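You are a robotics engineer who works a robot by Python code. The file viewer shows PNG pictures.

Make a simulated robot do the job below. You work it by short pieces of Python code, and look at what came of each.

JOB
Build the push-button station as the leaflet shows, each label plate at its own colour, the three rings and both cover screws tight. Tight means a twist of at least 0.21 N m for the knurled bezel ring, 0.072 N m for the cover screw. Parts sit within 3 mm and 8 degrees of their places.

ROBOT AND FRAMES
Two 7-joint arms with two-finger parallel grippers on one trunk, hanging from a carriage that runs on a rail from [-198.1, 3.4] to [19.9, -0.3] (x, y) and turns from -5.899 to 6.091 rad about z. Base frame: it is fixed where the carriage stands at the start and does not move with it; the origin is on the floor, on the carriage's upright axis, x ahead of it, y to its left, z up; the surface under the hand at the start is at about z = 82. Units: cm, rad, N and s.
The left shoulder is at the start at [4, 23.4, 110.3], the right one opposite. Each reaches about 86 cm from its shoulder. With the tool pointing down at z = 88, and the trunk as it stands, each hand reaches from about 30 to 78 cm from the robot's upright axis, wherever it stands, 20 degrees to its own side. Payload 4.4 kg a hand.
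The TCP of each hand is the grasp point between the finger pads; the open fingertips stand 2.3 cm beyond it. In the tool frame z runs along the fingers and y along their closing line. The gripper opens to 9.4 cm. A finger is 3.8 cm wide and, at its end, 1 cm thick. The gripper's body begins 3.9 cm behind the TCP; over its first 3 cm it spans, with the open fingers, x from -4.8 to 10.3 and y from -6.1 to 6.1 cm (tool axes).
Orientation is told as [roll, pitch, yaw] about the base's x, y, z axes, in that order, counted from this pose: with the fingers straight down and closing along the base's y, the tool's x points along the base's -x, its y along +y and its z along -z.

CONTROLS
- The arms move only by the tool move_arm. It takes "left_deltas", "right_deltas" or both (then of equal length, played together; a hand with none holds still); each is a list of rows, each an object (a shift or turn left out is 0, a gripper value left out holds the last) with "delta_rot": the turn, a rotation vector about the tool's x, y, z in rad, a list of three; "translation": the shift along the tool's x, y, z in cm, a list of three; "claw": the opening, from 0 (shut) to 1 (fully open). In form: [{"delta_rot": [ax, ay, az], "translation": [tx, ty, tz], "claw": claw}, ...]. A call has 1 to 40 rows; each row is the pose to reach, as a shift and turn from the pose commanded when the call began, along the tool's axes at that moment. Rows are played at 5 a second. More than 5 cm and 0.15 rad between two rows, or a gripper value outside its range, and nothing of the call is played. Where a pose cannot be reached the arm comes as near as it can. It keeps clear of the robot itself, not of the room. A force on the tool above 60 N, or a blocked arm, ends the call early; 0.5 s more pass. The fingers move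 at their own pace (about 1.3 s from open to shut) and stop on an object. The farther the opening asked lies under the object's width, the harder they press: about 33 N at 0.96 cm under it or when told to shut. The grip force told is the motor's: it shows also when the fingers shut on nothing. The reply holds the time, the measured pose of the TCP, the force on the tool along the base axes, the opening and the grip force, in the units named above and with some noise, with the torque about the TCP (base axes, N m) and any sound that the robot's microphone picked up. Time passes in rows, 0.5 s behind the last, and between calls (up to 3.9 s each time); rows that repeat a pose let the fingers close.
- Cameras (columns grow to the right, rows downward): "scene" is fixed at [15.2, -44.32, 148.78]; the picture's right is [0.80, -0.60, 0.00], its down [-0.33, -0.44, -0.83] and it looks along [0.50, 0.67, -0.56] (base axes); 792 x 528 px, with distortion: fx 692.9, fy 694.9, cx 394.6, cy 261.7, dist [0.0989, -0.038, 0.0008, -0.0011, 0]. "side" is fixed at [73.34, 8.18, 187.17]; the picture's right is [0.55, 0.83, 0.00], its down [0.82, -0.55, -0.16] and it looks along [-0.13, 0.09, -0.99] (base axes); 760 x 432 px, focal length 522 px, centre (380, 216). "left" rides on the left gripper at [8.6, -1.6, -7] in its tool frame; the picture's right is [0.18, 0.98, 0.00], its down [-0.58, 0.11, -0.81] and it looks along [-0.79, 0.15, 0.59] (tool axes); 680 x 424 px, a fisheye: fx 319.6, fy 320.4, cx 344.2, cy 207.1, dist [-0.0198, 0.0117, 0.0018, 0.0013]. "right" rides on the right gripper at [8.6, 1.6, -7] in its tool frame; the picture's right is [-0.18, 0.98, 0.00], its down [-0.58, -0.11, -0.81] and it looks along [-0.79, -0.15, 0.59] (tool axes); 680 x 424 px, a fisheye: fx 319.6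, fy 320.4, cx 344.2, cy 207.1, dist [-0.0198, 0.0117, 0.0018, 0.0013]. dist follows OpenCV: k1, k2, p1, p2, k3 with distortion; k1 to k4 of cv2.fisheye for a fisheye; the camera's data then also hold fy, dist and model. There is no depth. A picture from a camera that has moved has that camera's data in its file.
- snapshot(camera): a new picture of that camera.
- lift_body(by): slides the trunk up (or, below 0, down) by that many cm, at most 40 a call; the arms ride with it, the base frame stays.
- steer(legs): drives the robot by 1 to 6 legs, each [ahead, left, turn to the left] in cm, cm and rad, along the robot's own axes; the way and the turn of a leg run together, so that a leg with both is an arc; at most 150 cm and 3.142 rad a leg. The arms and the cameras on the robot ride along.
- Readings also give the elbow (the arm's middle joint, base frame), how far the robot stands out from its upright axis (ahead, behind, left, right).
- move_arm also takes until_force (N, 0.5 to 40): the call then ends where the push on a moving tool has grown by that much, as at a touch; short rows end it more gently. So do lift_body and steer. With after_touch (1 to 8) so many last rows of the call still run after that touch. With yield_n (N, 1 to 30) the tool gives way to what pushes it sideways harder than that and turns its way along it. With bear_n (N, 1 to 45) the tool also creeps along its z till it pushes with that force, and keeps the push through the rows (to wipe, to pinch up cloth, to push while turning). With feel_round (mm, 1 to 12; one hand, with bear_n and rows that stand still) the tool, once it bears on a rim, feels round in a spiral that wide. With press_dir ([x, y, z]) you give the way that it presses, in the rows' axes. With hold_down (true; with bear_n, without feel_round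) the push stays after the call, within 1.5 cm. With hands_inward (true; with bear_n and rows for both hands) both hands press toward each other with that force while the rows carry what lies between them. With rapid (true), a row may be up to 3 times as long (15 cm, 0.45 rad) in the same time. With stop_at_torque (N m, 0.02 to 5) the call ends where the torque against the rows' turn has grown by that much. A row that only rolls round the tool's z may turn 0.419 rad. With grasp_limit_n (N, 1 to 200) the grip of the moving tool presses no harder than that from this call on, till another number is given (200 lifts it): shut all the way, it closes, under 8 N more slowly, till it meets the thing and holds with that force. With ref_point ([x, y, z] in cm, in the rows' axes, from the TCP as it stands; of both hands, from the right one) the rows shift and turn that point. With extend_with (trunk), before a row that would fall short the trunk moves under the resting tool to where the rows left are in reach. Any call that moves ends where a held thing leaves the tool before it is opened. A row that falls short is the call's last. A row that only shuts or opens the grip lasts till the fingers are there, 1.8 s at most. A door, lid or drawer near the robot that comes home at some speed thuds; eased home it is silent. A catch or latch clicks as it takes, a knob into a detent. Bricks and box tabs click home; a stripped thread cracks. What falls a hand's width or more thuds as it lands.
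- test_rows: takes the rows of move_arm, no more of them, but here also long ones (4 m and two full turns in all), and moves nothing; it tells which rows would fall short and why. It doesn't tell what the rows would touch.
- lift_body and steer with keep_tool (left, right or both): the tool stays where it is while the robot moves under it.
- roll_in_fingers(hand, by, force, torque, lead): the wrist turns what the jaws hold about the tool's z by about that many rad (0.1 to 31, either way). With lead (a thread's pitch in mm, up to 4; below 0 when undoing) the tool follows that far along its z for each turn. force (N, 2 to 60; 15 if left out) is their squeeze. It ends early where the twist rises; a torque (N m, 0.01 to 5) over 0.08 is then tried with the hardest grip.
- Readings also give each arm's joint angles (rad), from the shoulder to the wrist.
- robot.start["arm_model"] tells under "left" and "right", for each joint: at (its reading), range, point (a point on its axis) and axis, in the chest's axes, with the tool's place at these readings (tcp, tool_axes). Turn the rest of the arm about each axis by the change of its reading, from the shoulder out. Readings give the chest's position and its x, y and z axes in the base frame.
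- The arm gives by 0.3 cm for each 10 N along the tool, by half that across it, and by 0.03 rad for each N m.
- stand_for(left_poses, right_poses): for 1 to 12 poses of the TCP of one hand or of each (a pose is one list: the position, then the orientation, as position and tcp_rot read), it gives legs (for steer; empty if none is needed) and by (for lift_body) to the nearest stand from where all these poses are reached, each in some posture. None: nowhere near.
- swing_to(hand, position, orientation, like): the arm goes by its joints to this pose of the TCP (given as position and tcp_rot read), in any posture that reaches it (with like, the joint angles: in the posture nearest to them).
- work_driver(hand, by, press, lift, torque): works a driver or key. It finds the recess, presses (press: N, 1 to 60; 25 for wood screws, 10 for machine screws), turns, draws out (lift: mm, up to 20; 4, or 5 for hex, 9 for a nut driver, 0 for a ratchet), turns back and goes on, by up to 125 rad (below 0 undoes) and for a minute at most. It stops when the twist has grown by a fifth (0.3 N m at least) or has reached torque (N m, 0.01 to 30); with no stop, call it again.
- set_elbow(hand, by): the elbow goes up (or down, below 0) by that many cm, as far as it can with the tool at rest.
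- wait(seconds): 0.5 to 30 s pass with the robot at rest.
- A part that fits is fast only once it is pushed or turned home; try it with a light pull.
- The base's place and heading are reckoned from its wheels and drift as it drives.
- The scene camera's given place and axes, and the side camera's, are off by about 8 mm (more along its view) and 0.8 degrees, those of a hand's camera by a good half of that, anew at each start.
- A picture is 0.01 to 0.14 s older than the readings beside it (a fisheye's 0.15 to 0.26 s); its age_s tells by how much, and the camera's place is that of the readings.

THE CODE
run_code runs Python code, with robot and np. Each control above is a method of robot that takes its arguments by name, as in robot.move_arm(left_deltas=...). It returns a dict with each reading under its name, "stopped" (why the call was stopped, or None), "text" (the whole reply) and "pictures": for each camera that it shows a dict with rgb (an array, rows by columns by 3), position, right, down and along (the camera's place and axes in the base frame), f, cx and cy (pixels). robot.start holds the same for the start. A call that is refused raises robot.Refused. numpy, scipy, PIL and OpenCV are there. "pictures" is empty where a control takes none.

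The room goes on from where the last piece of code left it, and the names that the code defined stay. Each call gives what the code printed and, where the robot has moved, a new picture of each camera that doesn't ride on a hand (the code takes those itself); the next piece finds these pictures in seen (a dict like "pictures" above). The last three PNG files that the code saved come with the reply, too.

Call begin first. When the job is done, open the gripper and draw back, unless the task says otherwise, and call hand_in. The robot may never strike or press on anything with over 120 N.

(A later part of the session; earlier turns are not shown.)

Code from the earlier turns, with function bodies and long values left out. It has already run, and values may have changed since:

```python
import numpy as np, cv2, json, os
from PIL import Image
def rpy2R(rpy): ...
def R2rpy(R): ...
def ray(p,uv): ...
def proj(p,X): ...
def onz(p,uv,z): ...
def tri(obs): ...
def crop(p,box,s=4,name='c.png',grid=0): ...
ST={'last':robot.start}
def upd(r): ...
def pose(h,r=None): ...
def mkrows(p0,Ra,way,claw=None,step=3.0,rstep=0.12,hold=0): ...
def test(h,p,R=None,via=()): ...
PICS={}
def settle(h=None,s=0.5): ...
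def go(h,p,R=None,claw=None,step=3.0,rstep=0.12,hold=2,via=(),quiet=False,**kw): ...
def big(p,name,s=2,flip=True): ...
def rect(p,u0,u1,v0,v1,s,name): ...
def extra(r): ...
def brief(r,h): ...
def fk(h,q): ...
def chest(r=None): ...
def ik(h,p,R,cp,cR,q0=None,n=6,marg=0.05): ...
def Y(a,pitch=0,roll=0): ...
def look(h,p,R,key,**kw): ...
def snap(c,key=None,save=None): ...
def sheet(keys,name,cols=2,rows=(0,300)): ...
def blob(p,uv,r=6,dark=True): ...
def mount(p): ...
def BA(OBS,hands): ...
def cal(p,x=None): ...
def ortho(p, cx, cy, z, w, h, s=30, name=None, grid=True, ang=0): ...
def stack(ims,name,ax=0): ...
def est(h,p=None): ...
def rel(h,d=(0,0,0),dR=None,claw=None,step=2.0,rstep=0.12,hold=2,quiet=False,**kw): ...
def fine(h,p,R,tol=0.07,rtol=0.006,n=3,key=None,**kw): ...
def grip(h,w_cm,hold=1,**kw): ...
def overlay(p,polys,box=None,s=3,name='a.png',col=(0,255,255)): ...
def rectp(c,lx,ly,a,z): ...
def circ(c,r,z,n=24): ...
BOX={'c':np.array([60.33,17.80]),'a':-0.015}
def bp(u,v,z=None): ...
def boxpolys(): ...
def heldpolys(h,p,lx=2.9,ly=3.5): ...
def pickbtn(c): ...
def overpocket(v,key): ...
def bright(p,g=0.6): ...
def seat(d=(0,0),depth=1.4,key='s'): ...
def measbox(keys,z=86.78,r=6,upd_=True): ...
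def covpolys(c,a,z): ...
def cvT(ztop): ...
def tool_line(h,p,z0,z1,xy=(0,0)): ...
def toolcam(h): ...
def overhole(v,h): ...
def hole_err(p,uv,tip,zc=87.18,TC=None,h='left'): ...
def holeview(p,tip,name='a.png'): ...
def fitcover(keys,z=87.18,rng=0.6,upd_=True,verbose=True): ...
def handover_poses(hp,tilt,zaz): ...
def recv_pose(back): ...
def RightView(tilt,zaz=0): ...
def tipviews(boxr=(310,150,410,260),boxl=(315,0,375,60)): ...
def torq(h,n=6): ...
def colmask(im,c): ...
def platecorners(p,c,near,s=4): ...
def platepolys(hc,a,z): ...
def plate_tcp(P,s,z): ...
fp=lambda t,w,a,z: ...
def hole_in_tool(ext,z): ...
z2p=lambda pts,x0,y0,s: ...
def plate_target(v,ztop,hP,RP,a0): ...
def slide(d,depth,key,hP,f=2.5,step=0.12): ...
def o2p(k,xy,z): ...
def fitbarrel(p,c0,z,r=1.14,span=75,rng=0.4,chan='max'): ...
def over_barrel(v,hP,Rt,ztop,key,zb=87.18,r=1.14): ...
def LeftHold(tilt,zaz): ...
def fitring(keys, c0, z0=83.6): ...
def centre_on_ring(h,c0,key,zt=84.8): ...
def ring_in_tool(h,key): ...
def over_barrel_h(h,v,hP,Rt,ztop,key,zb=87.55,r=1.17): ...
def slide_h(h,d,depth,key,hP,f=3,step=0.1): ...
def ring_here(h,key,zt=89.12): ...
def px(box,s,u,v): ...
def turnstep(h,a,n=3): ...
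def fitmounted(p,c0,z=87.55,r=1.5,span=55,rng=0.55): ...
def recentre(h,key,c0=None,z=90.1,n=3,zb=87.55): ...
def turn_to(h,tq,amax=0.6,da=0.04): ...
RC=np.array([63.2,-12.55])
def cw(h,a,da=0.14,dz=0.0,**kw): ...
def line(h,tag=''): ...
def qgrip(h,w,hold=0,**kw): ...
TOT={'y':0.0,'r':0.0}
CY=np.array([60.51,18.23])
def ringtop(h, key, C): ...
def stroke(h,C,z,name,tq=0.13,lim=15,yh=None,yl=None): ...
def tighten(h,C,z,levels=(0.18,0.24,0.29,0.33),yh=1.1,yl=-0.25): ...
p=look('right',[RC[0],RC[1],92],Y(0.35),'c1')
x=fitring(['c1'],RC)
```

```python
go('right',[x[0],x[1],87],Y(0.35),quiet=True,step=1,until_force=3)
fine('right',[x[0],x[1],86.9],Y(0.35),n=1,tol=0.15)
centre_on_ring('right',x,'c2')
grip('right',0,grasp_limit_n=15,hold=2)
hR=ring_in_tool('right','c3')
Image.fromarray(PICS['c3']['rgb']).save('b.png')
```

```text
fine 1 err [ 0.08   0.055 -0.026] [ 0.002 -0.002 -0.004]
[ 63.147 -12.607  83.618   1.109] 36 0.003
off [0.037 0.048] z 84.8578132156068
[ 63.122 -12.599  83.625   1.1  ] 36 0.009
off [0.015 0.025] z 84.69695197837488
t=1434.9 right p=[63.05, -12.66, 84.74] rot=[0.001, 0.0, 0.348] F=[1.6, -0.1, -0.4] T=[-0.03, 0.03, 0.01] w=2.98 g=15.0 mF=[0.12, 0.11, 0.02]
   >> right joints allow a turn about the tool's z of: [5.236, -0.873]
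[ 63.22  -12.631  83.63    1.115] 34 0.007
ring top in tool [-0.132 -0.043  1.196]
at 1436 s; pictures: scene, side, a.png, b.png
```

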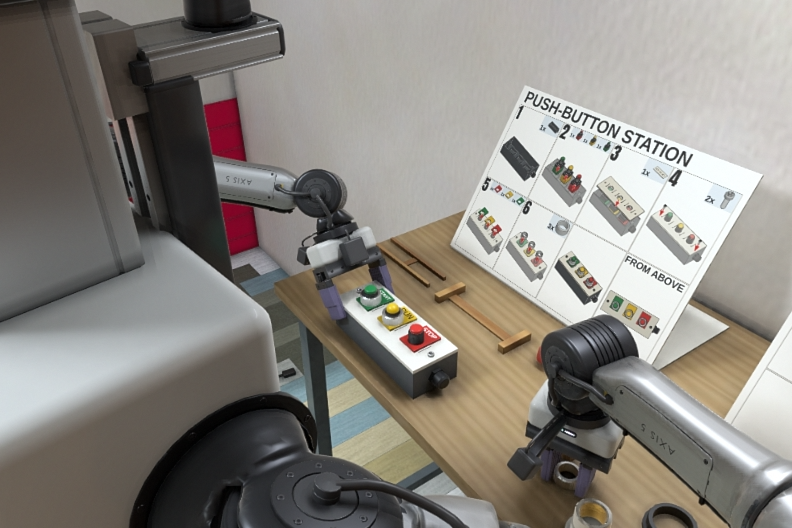

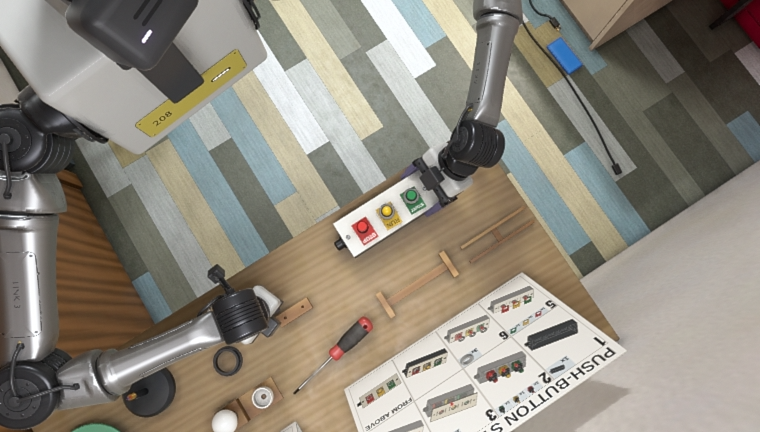

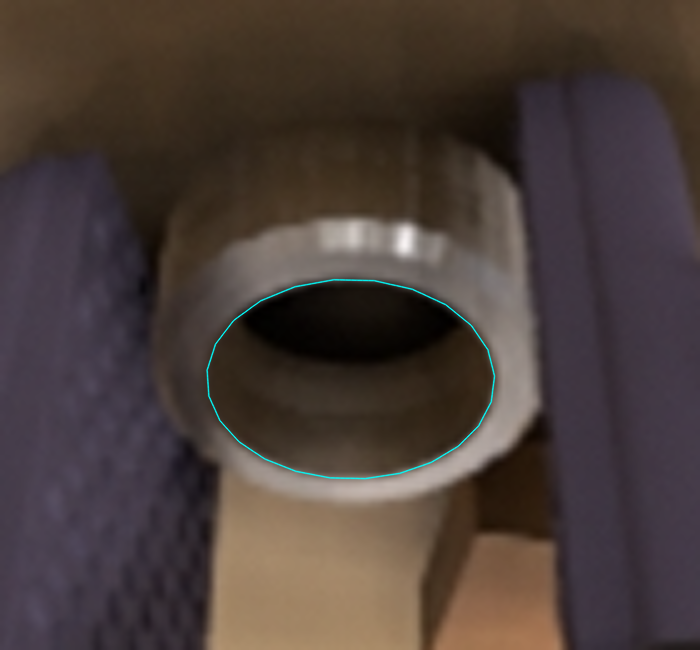

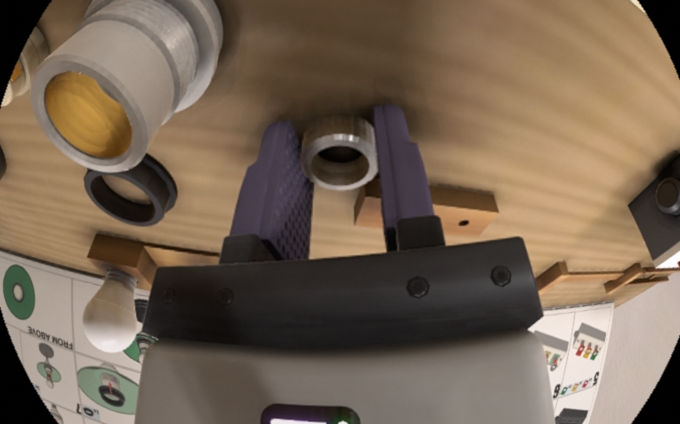

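```python
rel('right',(0,0,12),step=2,quiet=True)
go('right',[60.4,8,96.5],Y(0),quiet=True)
d,H=over_barrel_h('right',-5.6,hR,Y(0),92.1,'c4')
```

```text
fine 1 err [ 0.039 -0.081  0.043] [ 0.001 -0.001  0.002]
barrel [60.289 12.652  1.141] 31 0.006
part [60.338 12.745 92.057] correction [-0.049 -0.093]
barrel [60.426 12.63   1.159] 31 0.005
part [60.432 12.604 91.877] correction [-0.006  0.026]
at 1446 s; pictures: scene, side, a.png
```

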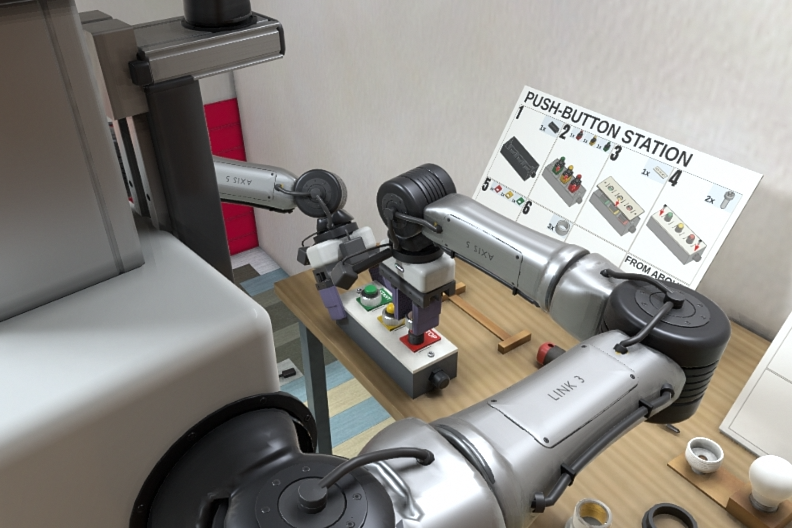

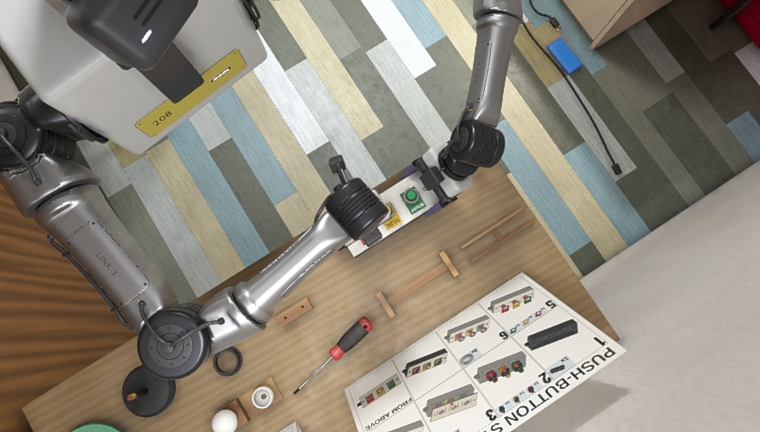

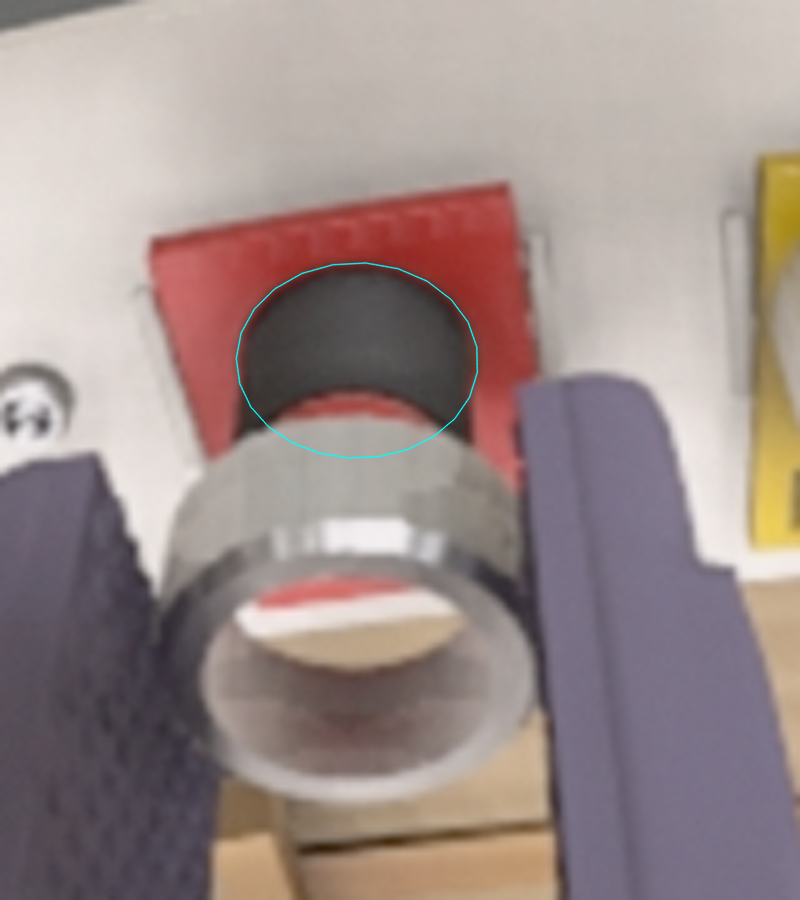

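```python
p=slide_h('right',d*0.6,2.55,'c5',hR)
```

```text
t=1451.6 right p=[60.24, 12.68, 90.73] rot=[-0.002, 0.002, -0.002] F=[-0.2, 0.5, -0.1] T=[-0.02, -0.02, 0.03] w=2.98 g=14.6
   >> right joints allow a turn about the tool's z of: [4.538, -1.571] | stopped in row 26 (right hand): the force on the tool changed by as much as was asked; the commanded pose now lies on the row's line, as far along as the tool got
ring top at [60.337 12.681 89.511] bottom 87.94137133307069
at 1452 s; pictures: scene, side, a.png
```

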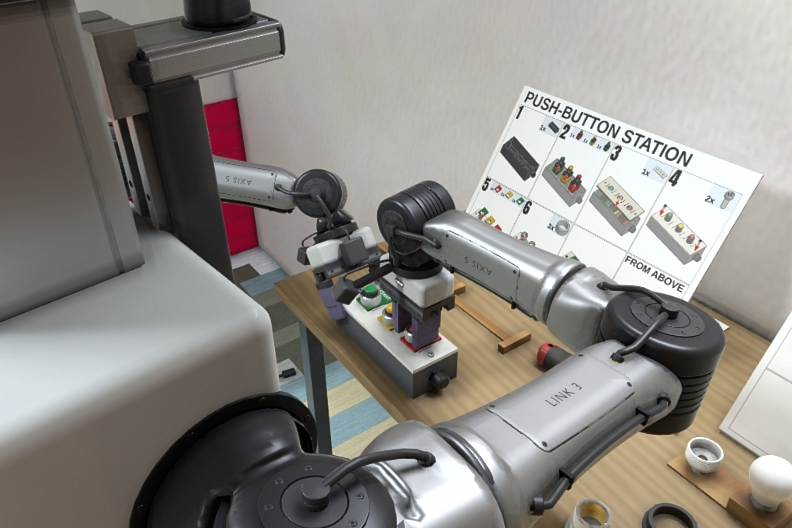

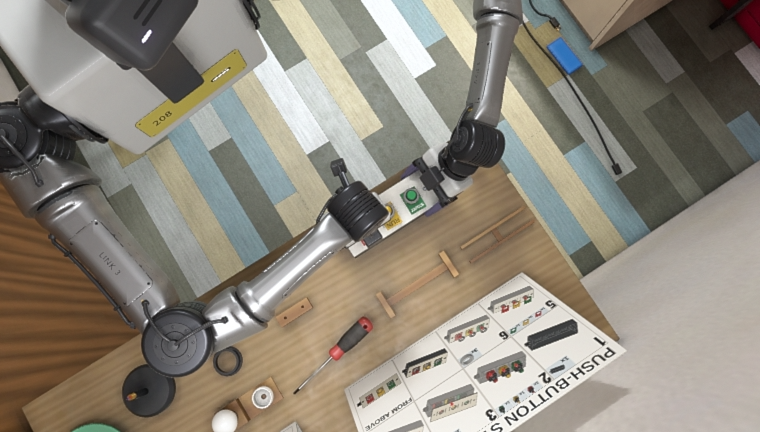

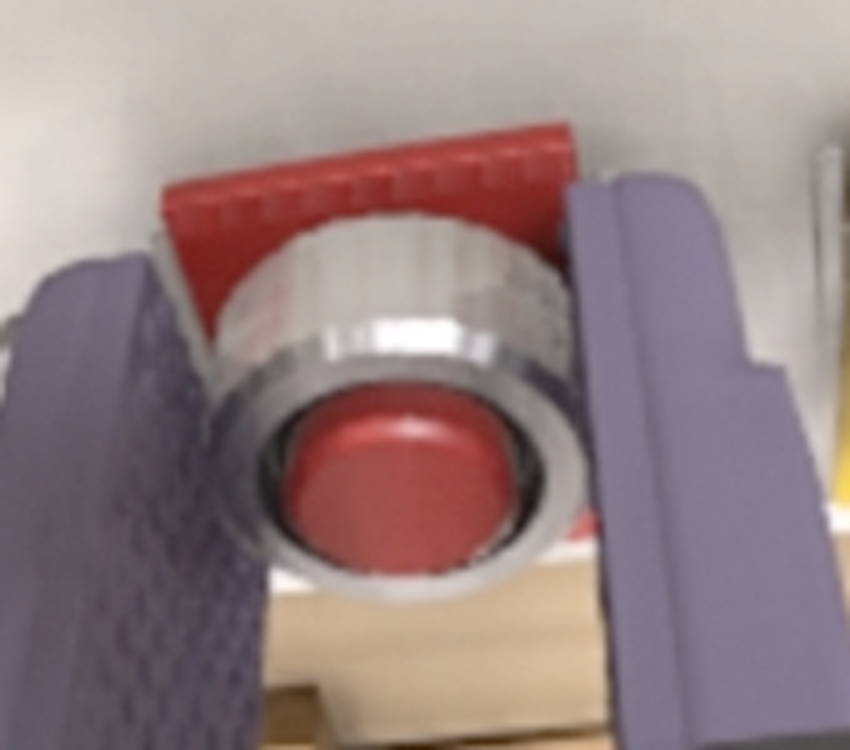

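```python
CR=np.array([60.36,12.65])
r,a=cw('right',0.65,bear_n=3,ref_point=[float(hR[0]),float(hR[1]),0]); line('right','cw'); TOT['r']+=a
for i in range(5):
    r,a=stroke('right',CR,90.6,'r',yh=1.1,yl=-0.65)
    if r['stopped']: break
qgrip('right',3.75); ringtop('right','c6',CR)
overlay(bright(PICS['c6'],0.7),[circ(CR,1.5,87.55)],(260,70,430,220),5);
```

```text
cw t 1453.0 p [60.27, 12.69, 90.71] yaw -0.646 F [-1.1, -2.0, 2.1] T [-0.12, 0.09, 0.03] w 2.98 |oF [-0.6, -0.3, -0.5] []
1.75/2.4 e=[0.03 0.14 0.02] t 1461.5 p [60.31, 12.6, 90.53] yaw -0.651 F [0.3, 0.6, 0.4] T [0.02, -0.02, 0.03] w 2.94 |oF [0.2, -0.6, 0.1] []
1.76/4.1 e=[-0.06 -0.04 -0.07] t 1469.7 p [60.42, 12.71, 90.69] yaw -0.656 F [-1.4, 0.0, 0.6] T [-0.06, -0.01, 0.03] w 3.02 |oF [0.9, -0.2, -0.3] []
1.75/5.9 e=[ 0.06  0.07 -0.02] t 1477.9 p [60.38, 12.75, 90.5] yaw -0.648 F [0.7, -0.6, 0.2] T [0.03, 0.03, 0.04] w 3.0 |oF [1.1, 0.5, 0.4] []
1.75/7.7 e=[ 0.04  0.09 -0.08] t 1486.2 p [60.37, 12.68, 90.57] yaw -0.65 F [-2.4, 2.5, 0.6] T [0.0, 0.05, 0.0] w 2.94 |oF [0.2, -3.8, 1.3] []
1.76/9.4 e=[ 0.07  0.01 -0.  ] t 1494.7 p [60.21, 12.61, 90.54] yaw -0.651 F [-0.4, 1.7, 1.1] T [0.01, -0.05, 0.01] w 3.01 |oF [-0.1, -2.5, 0.7] []
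mounted ring [60.386 12.439] 31 0.011
ring bottom z 87.99 side -0.12
at 1496 s; pictures: scene, side, a.png
```

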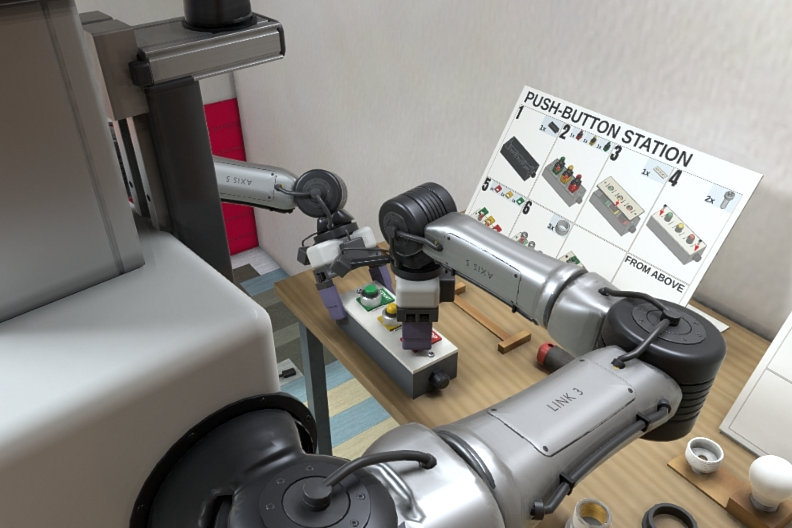

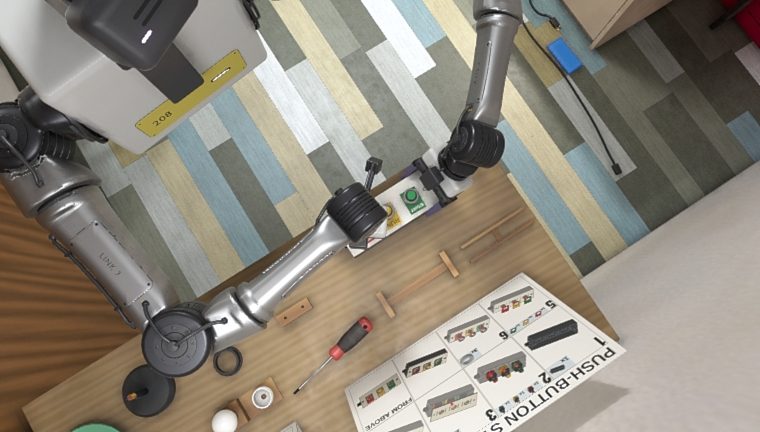

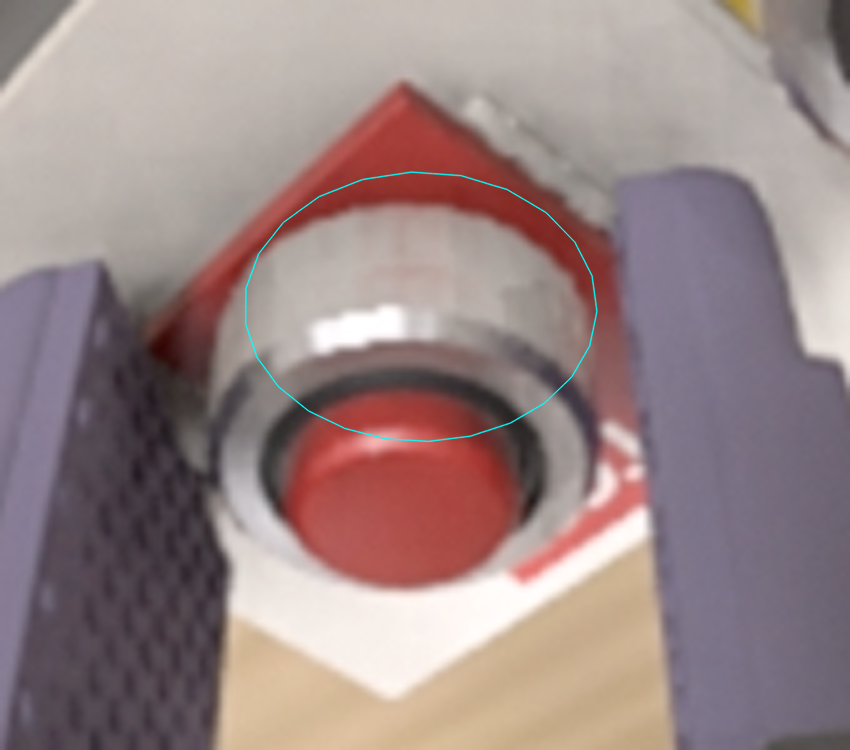

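```python
CR=np.array([60.32,12.62])
for i in range(11):
    r,a=stroke('right',CR,90.5 if i<3 else 90.38,'r',yh=1.1,yl=-0.65)
    if r['stopped']: break
qgrip('right',3.75); ringtop('right','c7',CR)
overlay(bright(PICS['c7'],0.7),[circ(CR,1.5,87.55)],(260,70,430,220),5);
```

```text
1.75/11.2 e=[-0.05 -0.08  0.01] t 1503.4 p [60.38, 12.7, 90.42] yaw -0.652 F [0.0, -0.7, 0.2] T [-0.05, 0.0, 0.04] w 3.0 |oF [0.0, 1.0, 0.1] []
1.75/12.9 e=[-0.03  0.04 -0.05] t 1511.9 p [60.24, 12.55, 90.52] yaw -0.65 F [-1.0, 2.2, -0.8] T [0.04, 0.07, 0.11] w 2.95 |oF [1.0, -3.1, 0.7] []
1.75/14.7 e=[-0.08 -0.06 -0.01] t 1520.1 p [60.26, 12.51, 90.47] yaw -0.646 F [0.1, 0.5, -0.2] T [0.01, 0.0, 0.02] w 3.0 |oF [0.3, 0.9, 0.2] []
1.75/16.4 e=[-0.08 -0.18 -0.05] t 1529.0 p [60.29, 12.7, 90.29] yaw -0.649 F [-0.9, 0.1, 2.5] T [-0.05, 0.04, 0.0] w 3.0 |oF [0.2, 0.5, -0.1] []
1.75/18.2 e=[-0.03 -0.01  0.02] t 1537.2 p [60.31, 12.56, 90.49] yaw -0.652 F [-0.9, 0.4, 0.3] T [-0.09, 0.07, 0.01] w 2.97 |oF [0.8, -1.2, 0.1] []
1.75/19.9 e=[-0.01  0.14  0.18] t 1546.2 p [60.47, 12.65, 90.32] yaw -0.653 F [-1.6, -3.1, -0.3] T [0.0, 0.02, 0.07] w 3.01 |oF [0.6, 3.6, 0.2] []
1.74/21.7 e=[ 0.07  0.12 -0.06] t 1556.0 p [60.27, 12.67, 90.36] yaw -0.647 F [-1.1, 2.3, -0.6] T [0.04, 0.05, 0.01] w 3.02 |oF [2.5, -1.0, 0.6] []
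1.75/23.4 e=[ 0.08 -0.02  0.03] t 1566.3 p [60.28, 12.64, 90.28] yaw -0.655 F [-0.3, 3.6, 0.0] T [0.02, 0.0, 0.04] w 2.96 |oF [0.8, -3.7, 0.1] []
0.79/24.2 e=[0.08 0.06 0.02] t 1575.3 p [60.25, 12.54, 90.35] yaw 0.31 F [-0.2, 0.7, 0.7] T [0.01, 0.02, -0.05] w 2.92 |oF [-0.4, -0.7, 0.1] ['stopped in row 7 (right hand): the torque grew by the amount asked; the commanded pose is now the measured one']
mounted ring [60.33  12.641] 31 0.01
ring bottom z 87.77 side 0.02
at 1576 s; pictures: scene, side, a.png
```

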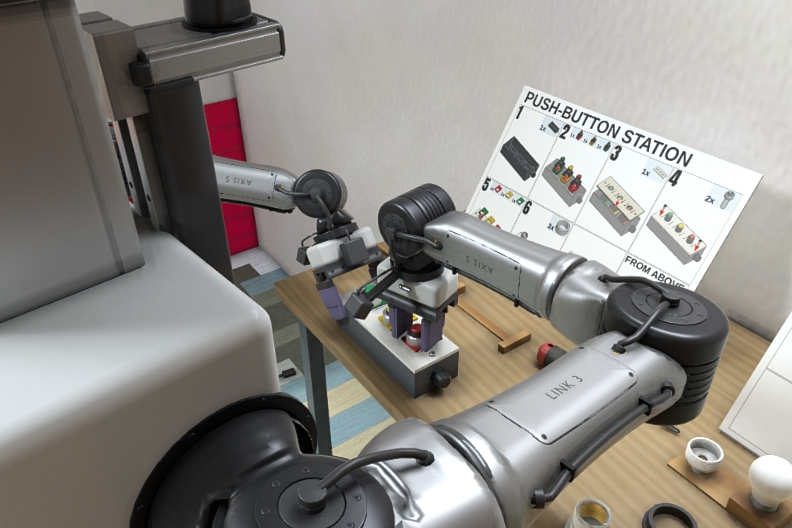

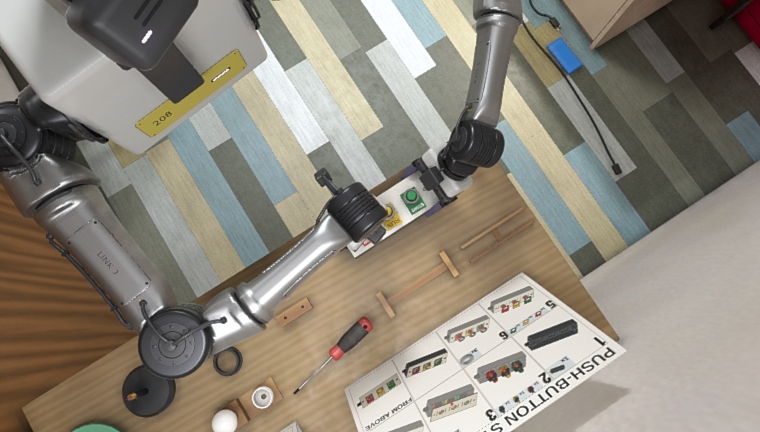

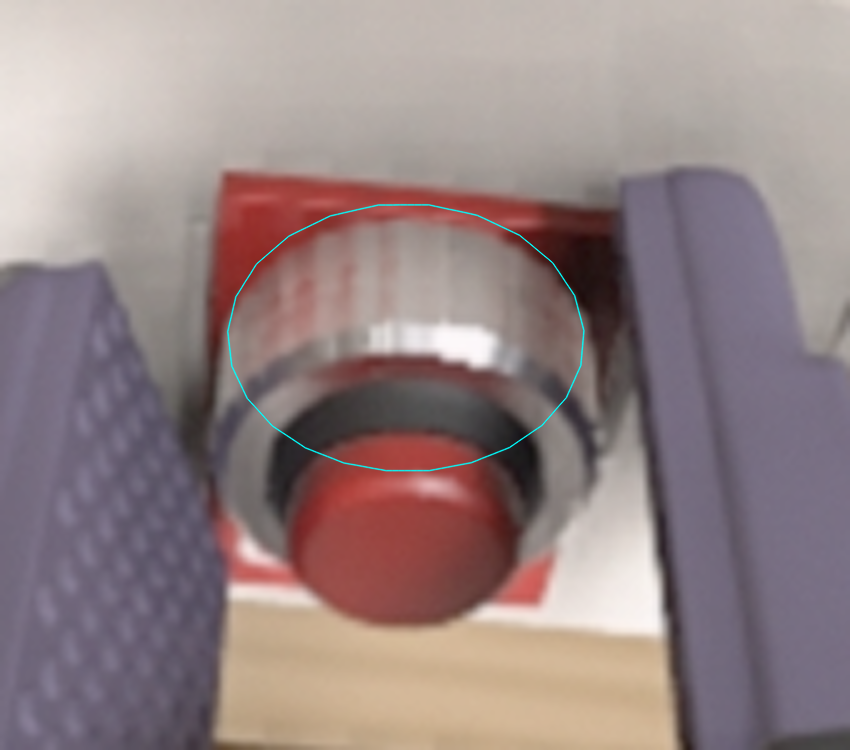

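```python
CR=np.array([60.42,12.66]); h='right'
go(h,[CR[0],CR[1],90.3],Y(1.1),rstep=0.145,hold=2,quiet=True)
recentre(h,'c8',CR,z=90.28,n=2)
qgrip(h,0,hold=2,grasp_limit_n=200); line(h,'grip')
tot=0
for k in range(3):
    room=ST['last'][h+'_tcp_rot'][2]+0.65
    if room<0.05: break
    r,a=cw(h,min(room,0.96),da=0.025,stop_at_torque=0.33); tot+=a
    line(h,'turned %.3f total %.3f'%(a,tot))
    if r['stopped']: break
    print(torq(h,4))
p=snap('right','c9'); overlay(bright(p,0.7),[circ(CR,1.5,87.55)],(260,70,430,220),5);
```

```text
mounted ring [60.51  12.735] 31 0.011
d [0.047 0.038 0.005]
grip t 1579.0 p [60.6, 12.65, 90.25] yaw 1.103 F [0.7, -0.3, 0.3] T [0.04, -0.01, 0.0] w 2.99 |oF [0.1, 0.3, 0.4] []
turned 0.949 total 0.949 t 1587.1 p [60.39, 12.65, 90.2] yaw 0.154 F [-0.2, -1.2, 0.3] T [0.08, 0.02, 0.22] w 2.99 |oF [0.3, -0.1, 0.0] []
(array([ 0.01 , -0.013,  0.117]), array([-0.01 , -0.228,  0.067]))
turned 0.795 total 1.744 t 1597.8 p [60.38, 12.58, 90.21] yaw -0.647 F [-0.4, -2.8, -0.6] T [-0.02, -0.06, 0.34] w 2.91 |oF [0.7, 3.3, 1.2] []
(array([-0.015, -0.03 ,  0.24 ]), array([-0.863, -3.312,  0.033]))
at 1600 s; pictures: scene, side, a.png
```

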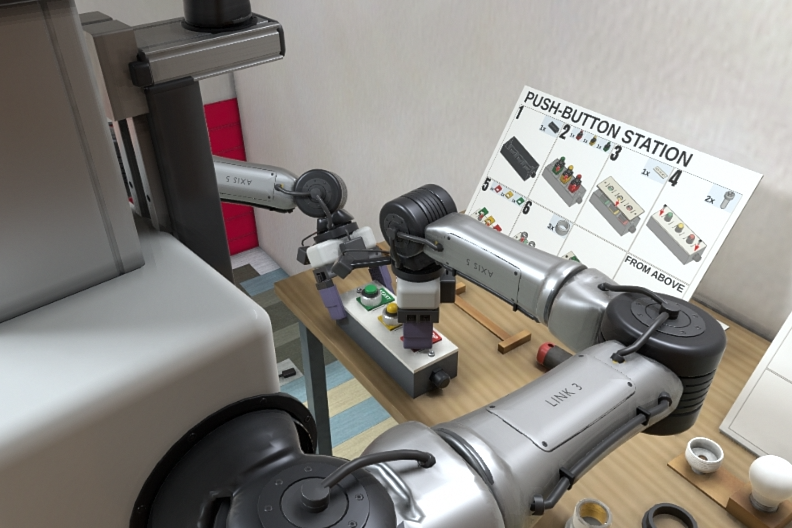

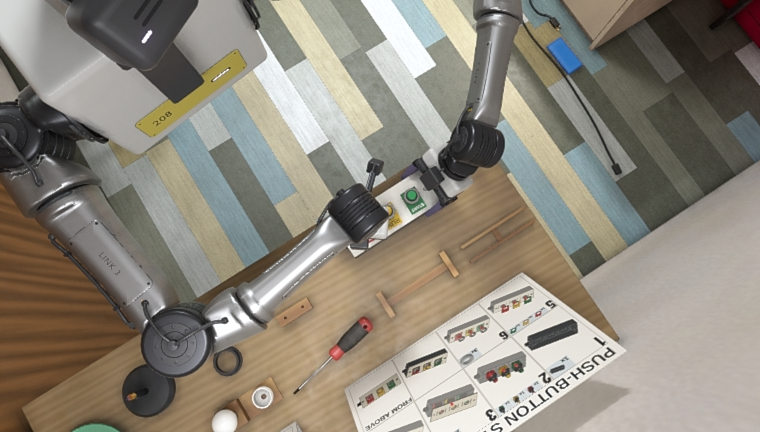

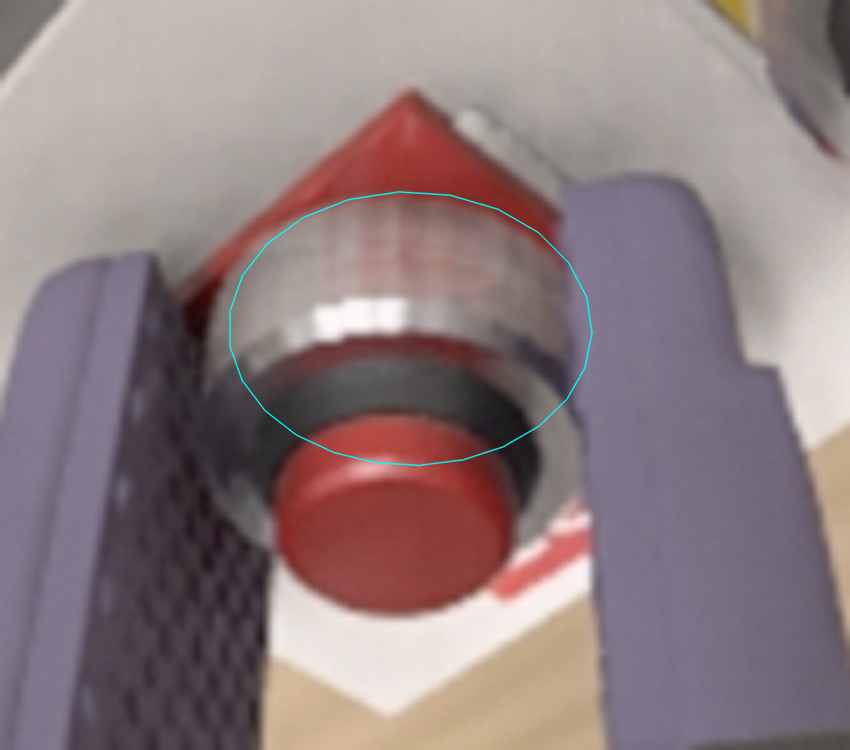

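```python
def slowtest(h,C,z,key,yaw=0.4,tq=0.28,da=0.004):
    qgrip(h,3.8)
    go(h,[C[0],C[1],z],Y(yaw),rstep=0.145,hold=2,quiet=True,until_force=4)
    c=recentre(h,key,C,z=z,n=2)
    qgrip(h,0,hold=2,grasp_limit_n=200); T0,F0=torq(h,3); print('start',T0,F0)
    snap(h,key+'a')
    r,a=cw(h,da*39,da=da*1.0001,stop_at_torque=tq); line(h,'slow turned %.3f'%a)
    snap(h,key+'b')
    ims=[bright(PICS[k],0.7) for k in (key+'a',key+'b')]
    Image.fromarray(np.concatenate([crop(q_,(285,90,395,205),6,None) for q_ in ims],1)).save('a.png')
    return r,a
slowtest('right',CR,90.28,'c10');
```

```text
mounted ring [60.324 12.617] 31 0.016
d [0.068 0.188 0.09 ]
mounted ring [60.402 12.68 ] 31 0.02
d [ 0.143  0.052 -0.181]
mounted ring [60.468 12.643] 31 0.02
d [-0.007 -0.096  0.057]
start [-0.06  -0.013  0.017] [ 0.293 -1.55   0.323]
slow turned 0.042 t 1613.9 p [60.46, 12.7, 90.25] yaw 0.353 F [-0.1, 0.7, -0.9] T [0.02, 0.04, 0.04] w 2.91 |oF [-0.7, 1.2, 0.4] ['stopped in row 15 (right hand): the torque grew by the amount asked; the commanded pose is now the measured one']
at 1614 s; pictures: scene, side, a.png
```

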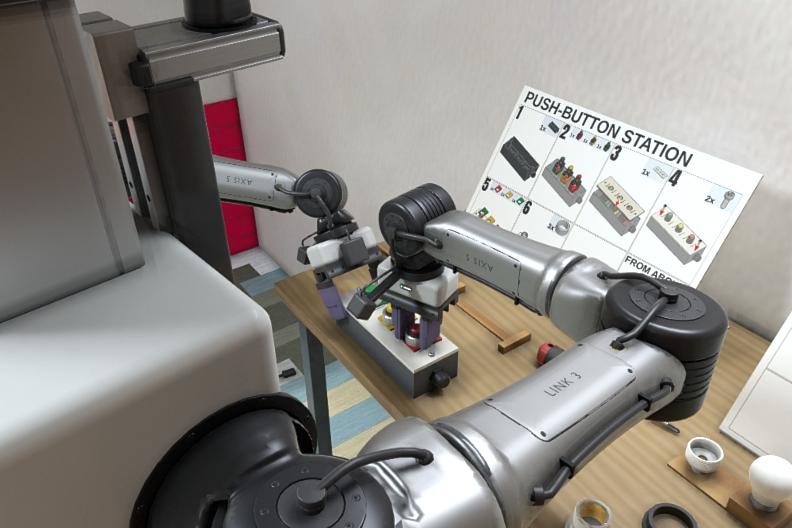

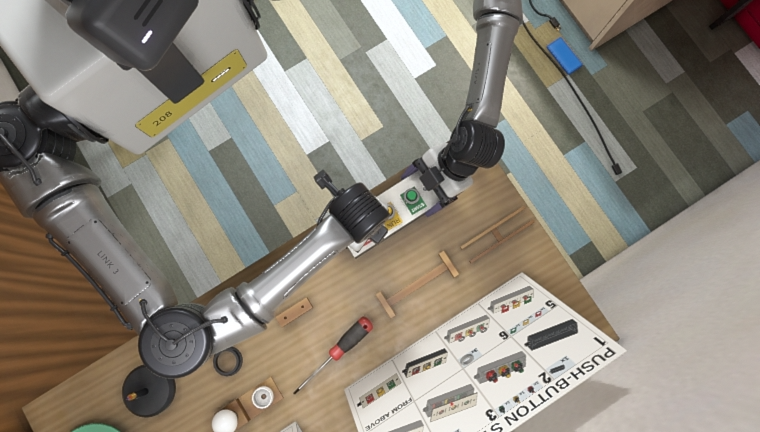

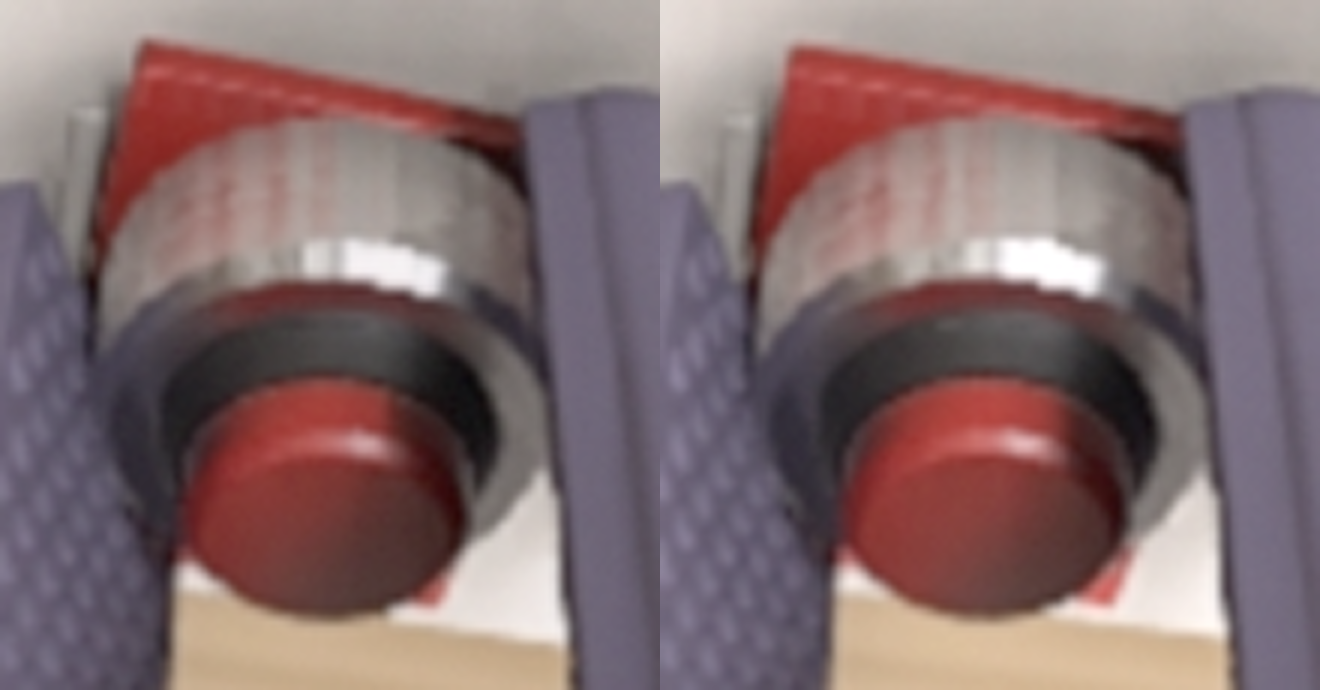

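```python
qgrip('right',3.9)
rel('right',(0,0,4.5),step=1.0,quiet=True)
CY=np.array([60.5,18.25])
go('right',[CY[0],CY[1],94.5],Y(0.4),quiet=True)
go('right',[CY[0],CY[1],92.6],Y(0.4),step=0.7,quiet=True)
fine('right',[CY[0],CY[1],92.5],Y(0.4),n=1,tol=0.12)
go('right',[CY[0],CY[1],90.25],Y(0.4),step=0.5,until_force=3)
slowtest('right',CY,90.22,'b10');
```

```text
fine 1 err [ 0.02  -0.024 -0.026] [ 0.003 -0.004  0.002]
t=1620.6 right p=[60.43, 18.26, 90.16] rot=[0.002, 0.004, 0.403] F=[0.1, 0.1, 1.0] T=[0.04, 0.0, -0.02] w=3.93 g=0.0 mF=[-0.06, 0.14, 0.07]
   >> right joints allow a turn about the tool's z of: [5.061, -1.047]
mounted ring [60.591 18.264] 31 0.03
d [ 0.092  0.049 -0.124]
mounted ring [60.459 18.292] 31 0.03
d [-0.006 -0.037 -0.004]
start [-0.037 -0.017  0.01 ] [ 0.517 -0.84   0.157]
slow turned 0.137 t 1637.3 p [60.4, 18.21, 90.16] yaw 0.266 F [-0.7, 1.3, 0.2] T [-0.01, 0.05, 0.03] w 2.9 |oF [0.0, -0.8, -0.4] ['stopped in row 37 (right hand): the torque grew by the amount asked; the commanded pose is now the measured one']
at 1637 s; pictures: scene, side, a.png
```

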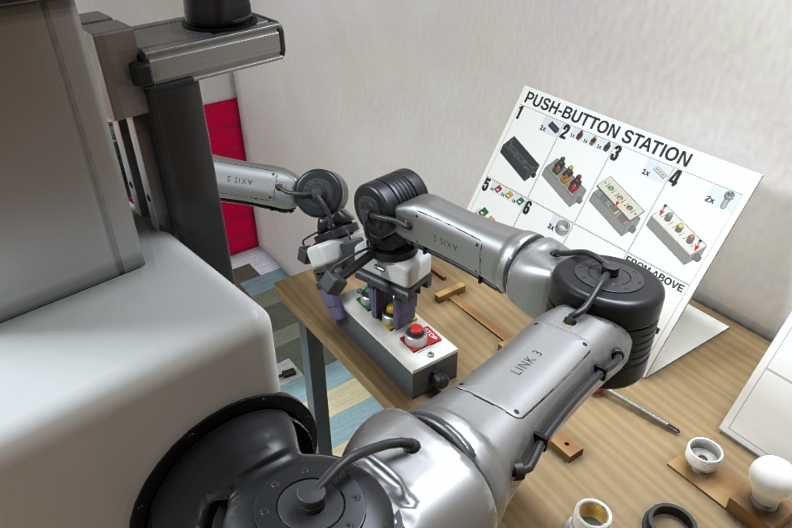

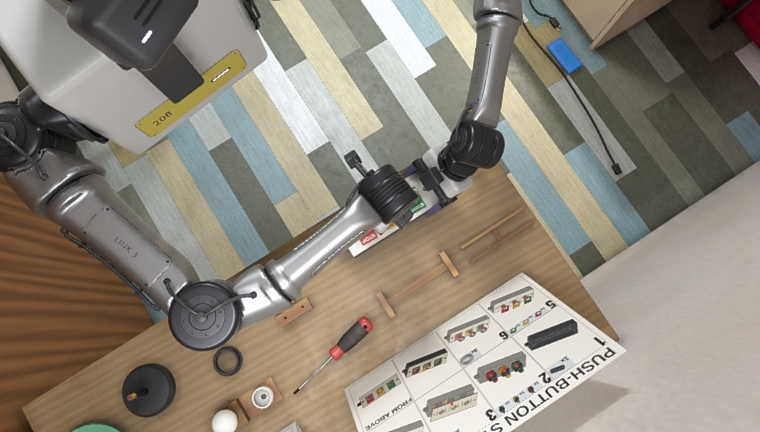

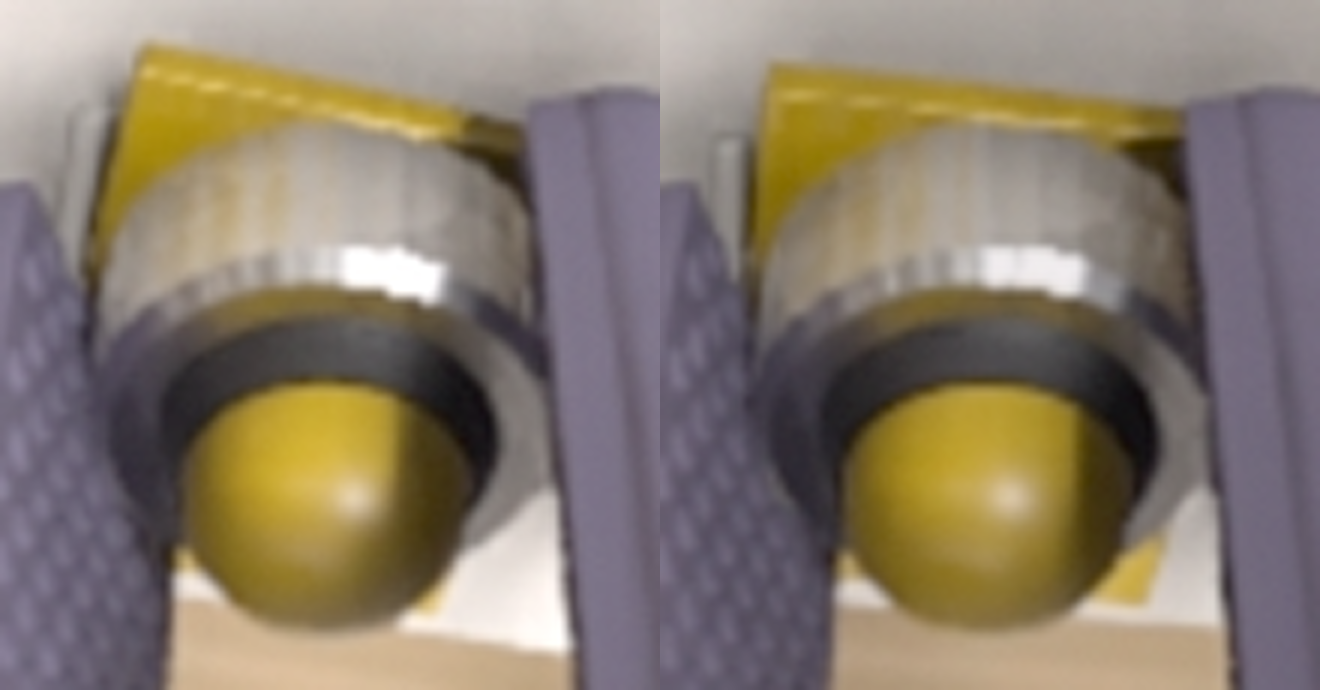

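```python
r,a=cw('right',0.36,da=0.0125,stop_at_torque=0.42); line('right','turned %.3f'%a); print(torq('right',4))
slowtest('right',CY,90.22,'b11');
```

```text
turned 0.345 t 1644.2 p [60.39, 18.2, 90.15] yaw -0.079 F [-2.5, -2.5, 0.2] T [0.0, 0.01, 0.4] w 2.9 |oF [1.8, 1.8, -0.7] []
(array([-0.007, -0.002,  0.263]), array([-2.083, -2.712,  0.198]))
mounted ring [60.401 18.224] 31 0.028
d [-0.044  0.15   0.028]
mounted ring [60.367 18.29 ] 31 0.023
d [-0.045  0.148 -0.06 ]
mounted ring [60.334 18.258] 31 0.023
d [-0.042 -0.076 -0.023]
start [-0.03 -0.02  0.02] [ 0.743 -1.31  -0.05 ]
slow turned 0.012 t 1655.5 p [60.4, 18.38, 90.2] yaw 0.385 F [0.4, -0.5, 0.4] T [0.01, 0.03, -0.01] w 2.93 |oF [-0.8, 0.4, -0.2] ['stopped in row 7 (right hand): the torque grew by the amount asked; the commanded pose is now the measured one']
at 1656 s; pictures: scene, side, a.png
```

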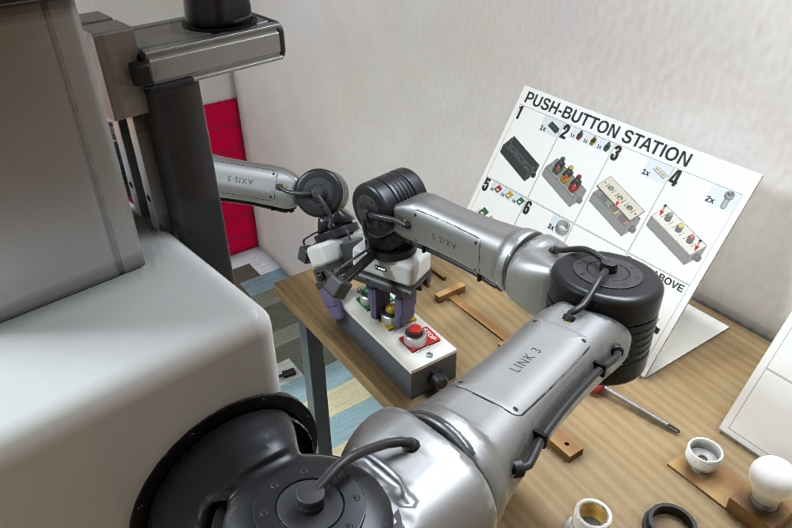

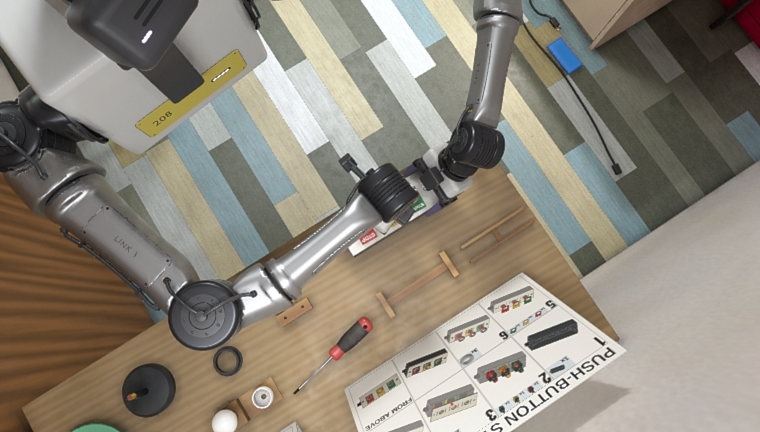

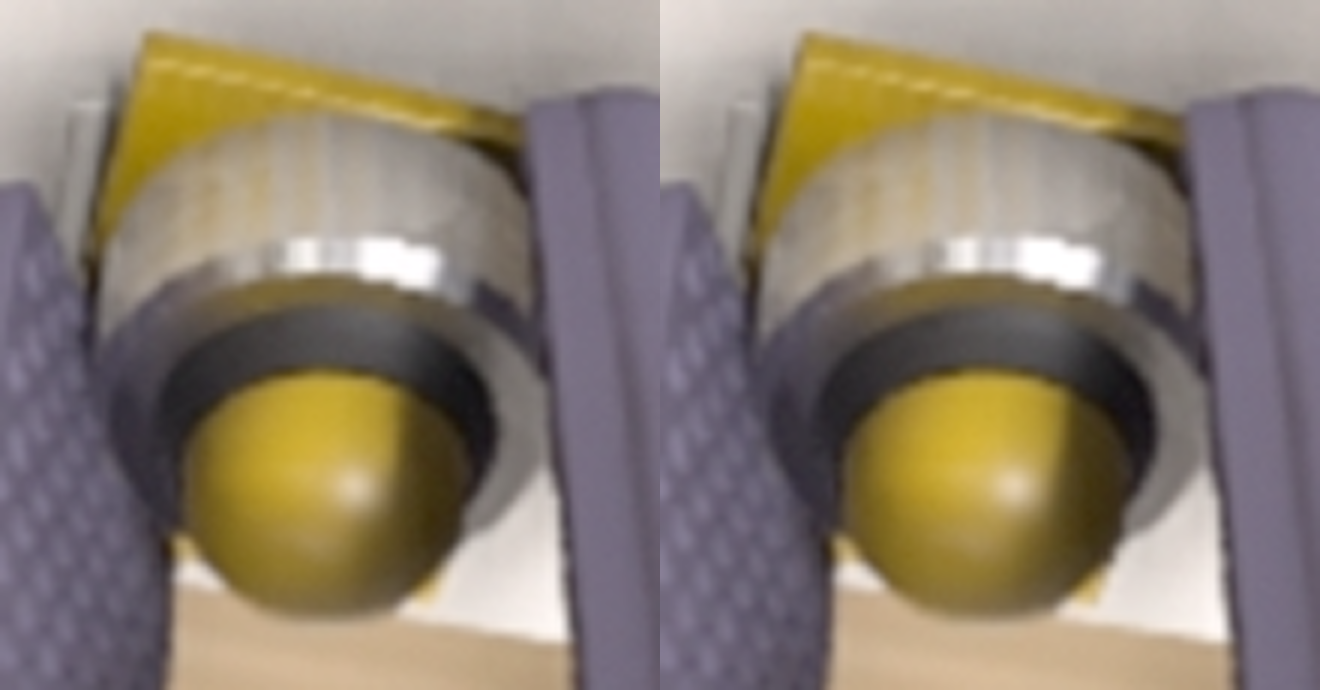

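```python
qgrip('right',3.9)
rel('right',(0,0,4.5),step=1.0,quiet=True)
CR=np.array([60.2,12.68])
go('right',[CR[0],CR[1],94.5],Y(0.4),claw=0.45,quiet=True)
go('right',[CR[0],CR[1],92.6],Y(0.4),step=0.7,quiet=True)
p=fine('right',[CR[0],CR[1],92.5],Y(0.4),n=1,tol=0.12); c=fitmounted(p,CR); CR=c
go('right',[CR[0],CR[1],90.3],Y(0.4),step=0.5,until_force=3)
recentre('right','c11',CR,z=90.28,n=2)
qgrip('right',0,hold=2,grasp_limit_n=200); print(torq('right',3))
r,a=cw('right',0.22,da=0.0125,stop_at_torque=0.41); line('right','turned %.3f'%a); print(torq('right',4))
qgrip('right',3.9)
rel('right',(0,0,7),step=1.2,quiet=True)
p=look('right',[59,12,100],Y(0,0.12),'h5',claw=1.0)
fitcover(['h5']); print(BOX)
ortho(p,*BOX['c'],87.55,22,10,50,'a.png',ang=BOX['a']);
```

```text
fine 1 err [-0.04  -0.025  0.046] [ 0.     0.001 -0.001]
mounted ring [60.103 12.701] 31 0.02
t=1662.3 right p=[60.12, 12.61, 90.26] rot=[-0.001, -0.001, 0.401] F=[0.2, 0.0, -0.2] T=[0.02, 0.0, 0.01] w=4.23 g=0.1 mF=[0.02, 0.01, 0.02]
   >> right joints allow a turn about the tool's z of: [4.887, -1.047]
mounted ring [60.133 12.644] 31 0.021
d [ 0.005  0.052 -0.047]
(array([0.003, 0.017, 0.007]), array([-0.467,  0.867,  0.51 ]))
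turned 0.205 t 1671.4 p [59.96, 12.7, 90.39] yaw 0.189 F [-0.1, 2.2, 0.3] T [-0.04, -0.01, 0.41] w 2.93 |oF [0.1, -2.0, -0.7] []
(array([0.003, 0.007, 0.265]), array([-0.685,  3.17 , -0.08 ]))
h5 [60.243 18.302 -0.032  0.048  0.006] 92 0.011
{'c': array([60.243, 18.302]), 'a': np.float64(-0.03183077889235207)}
at 1678 s; pictures: scene, side, a.png
```

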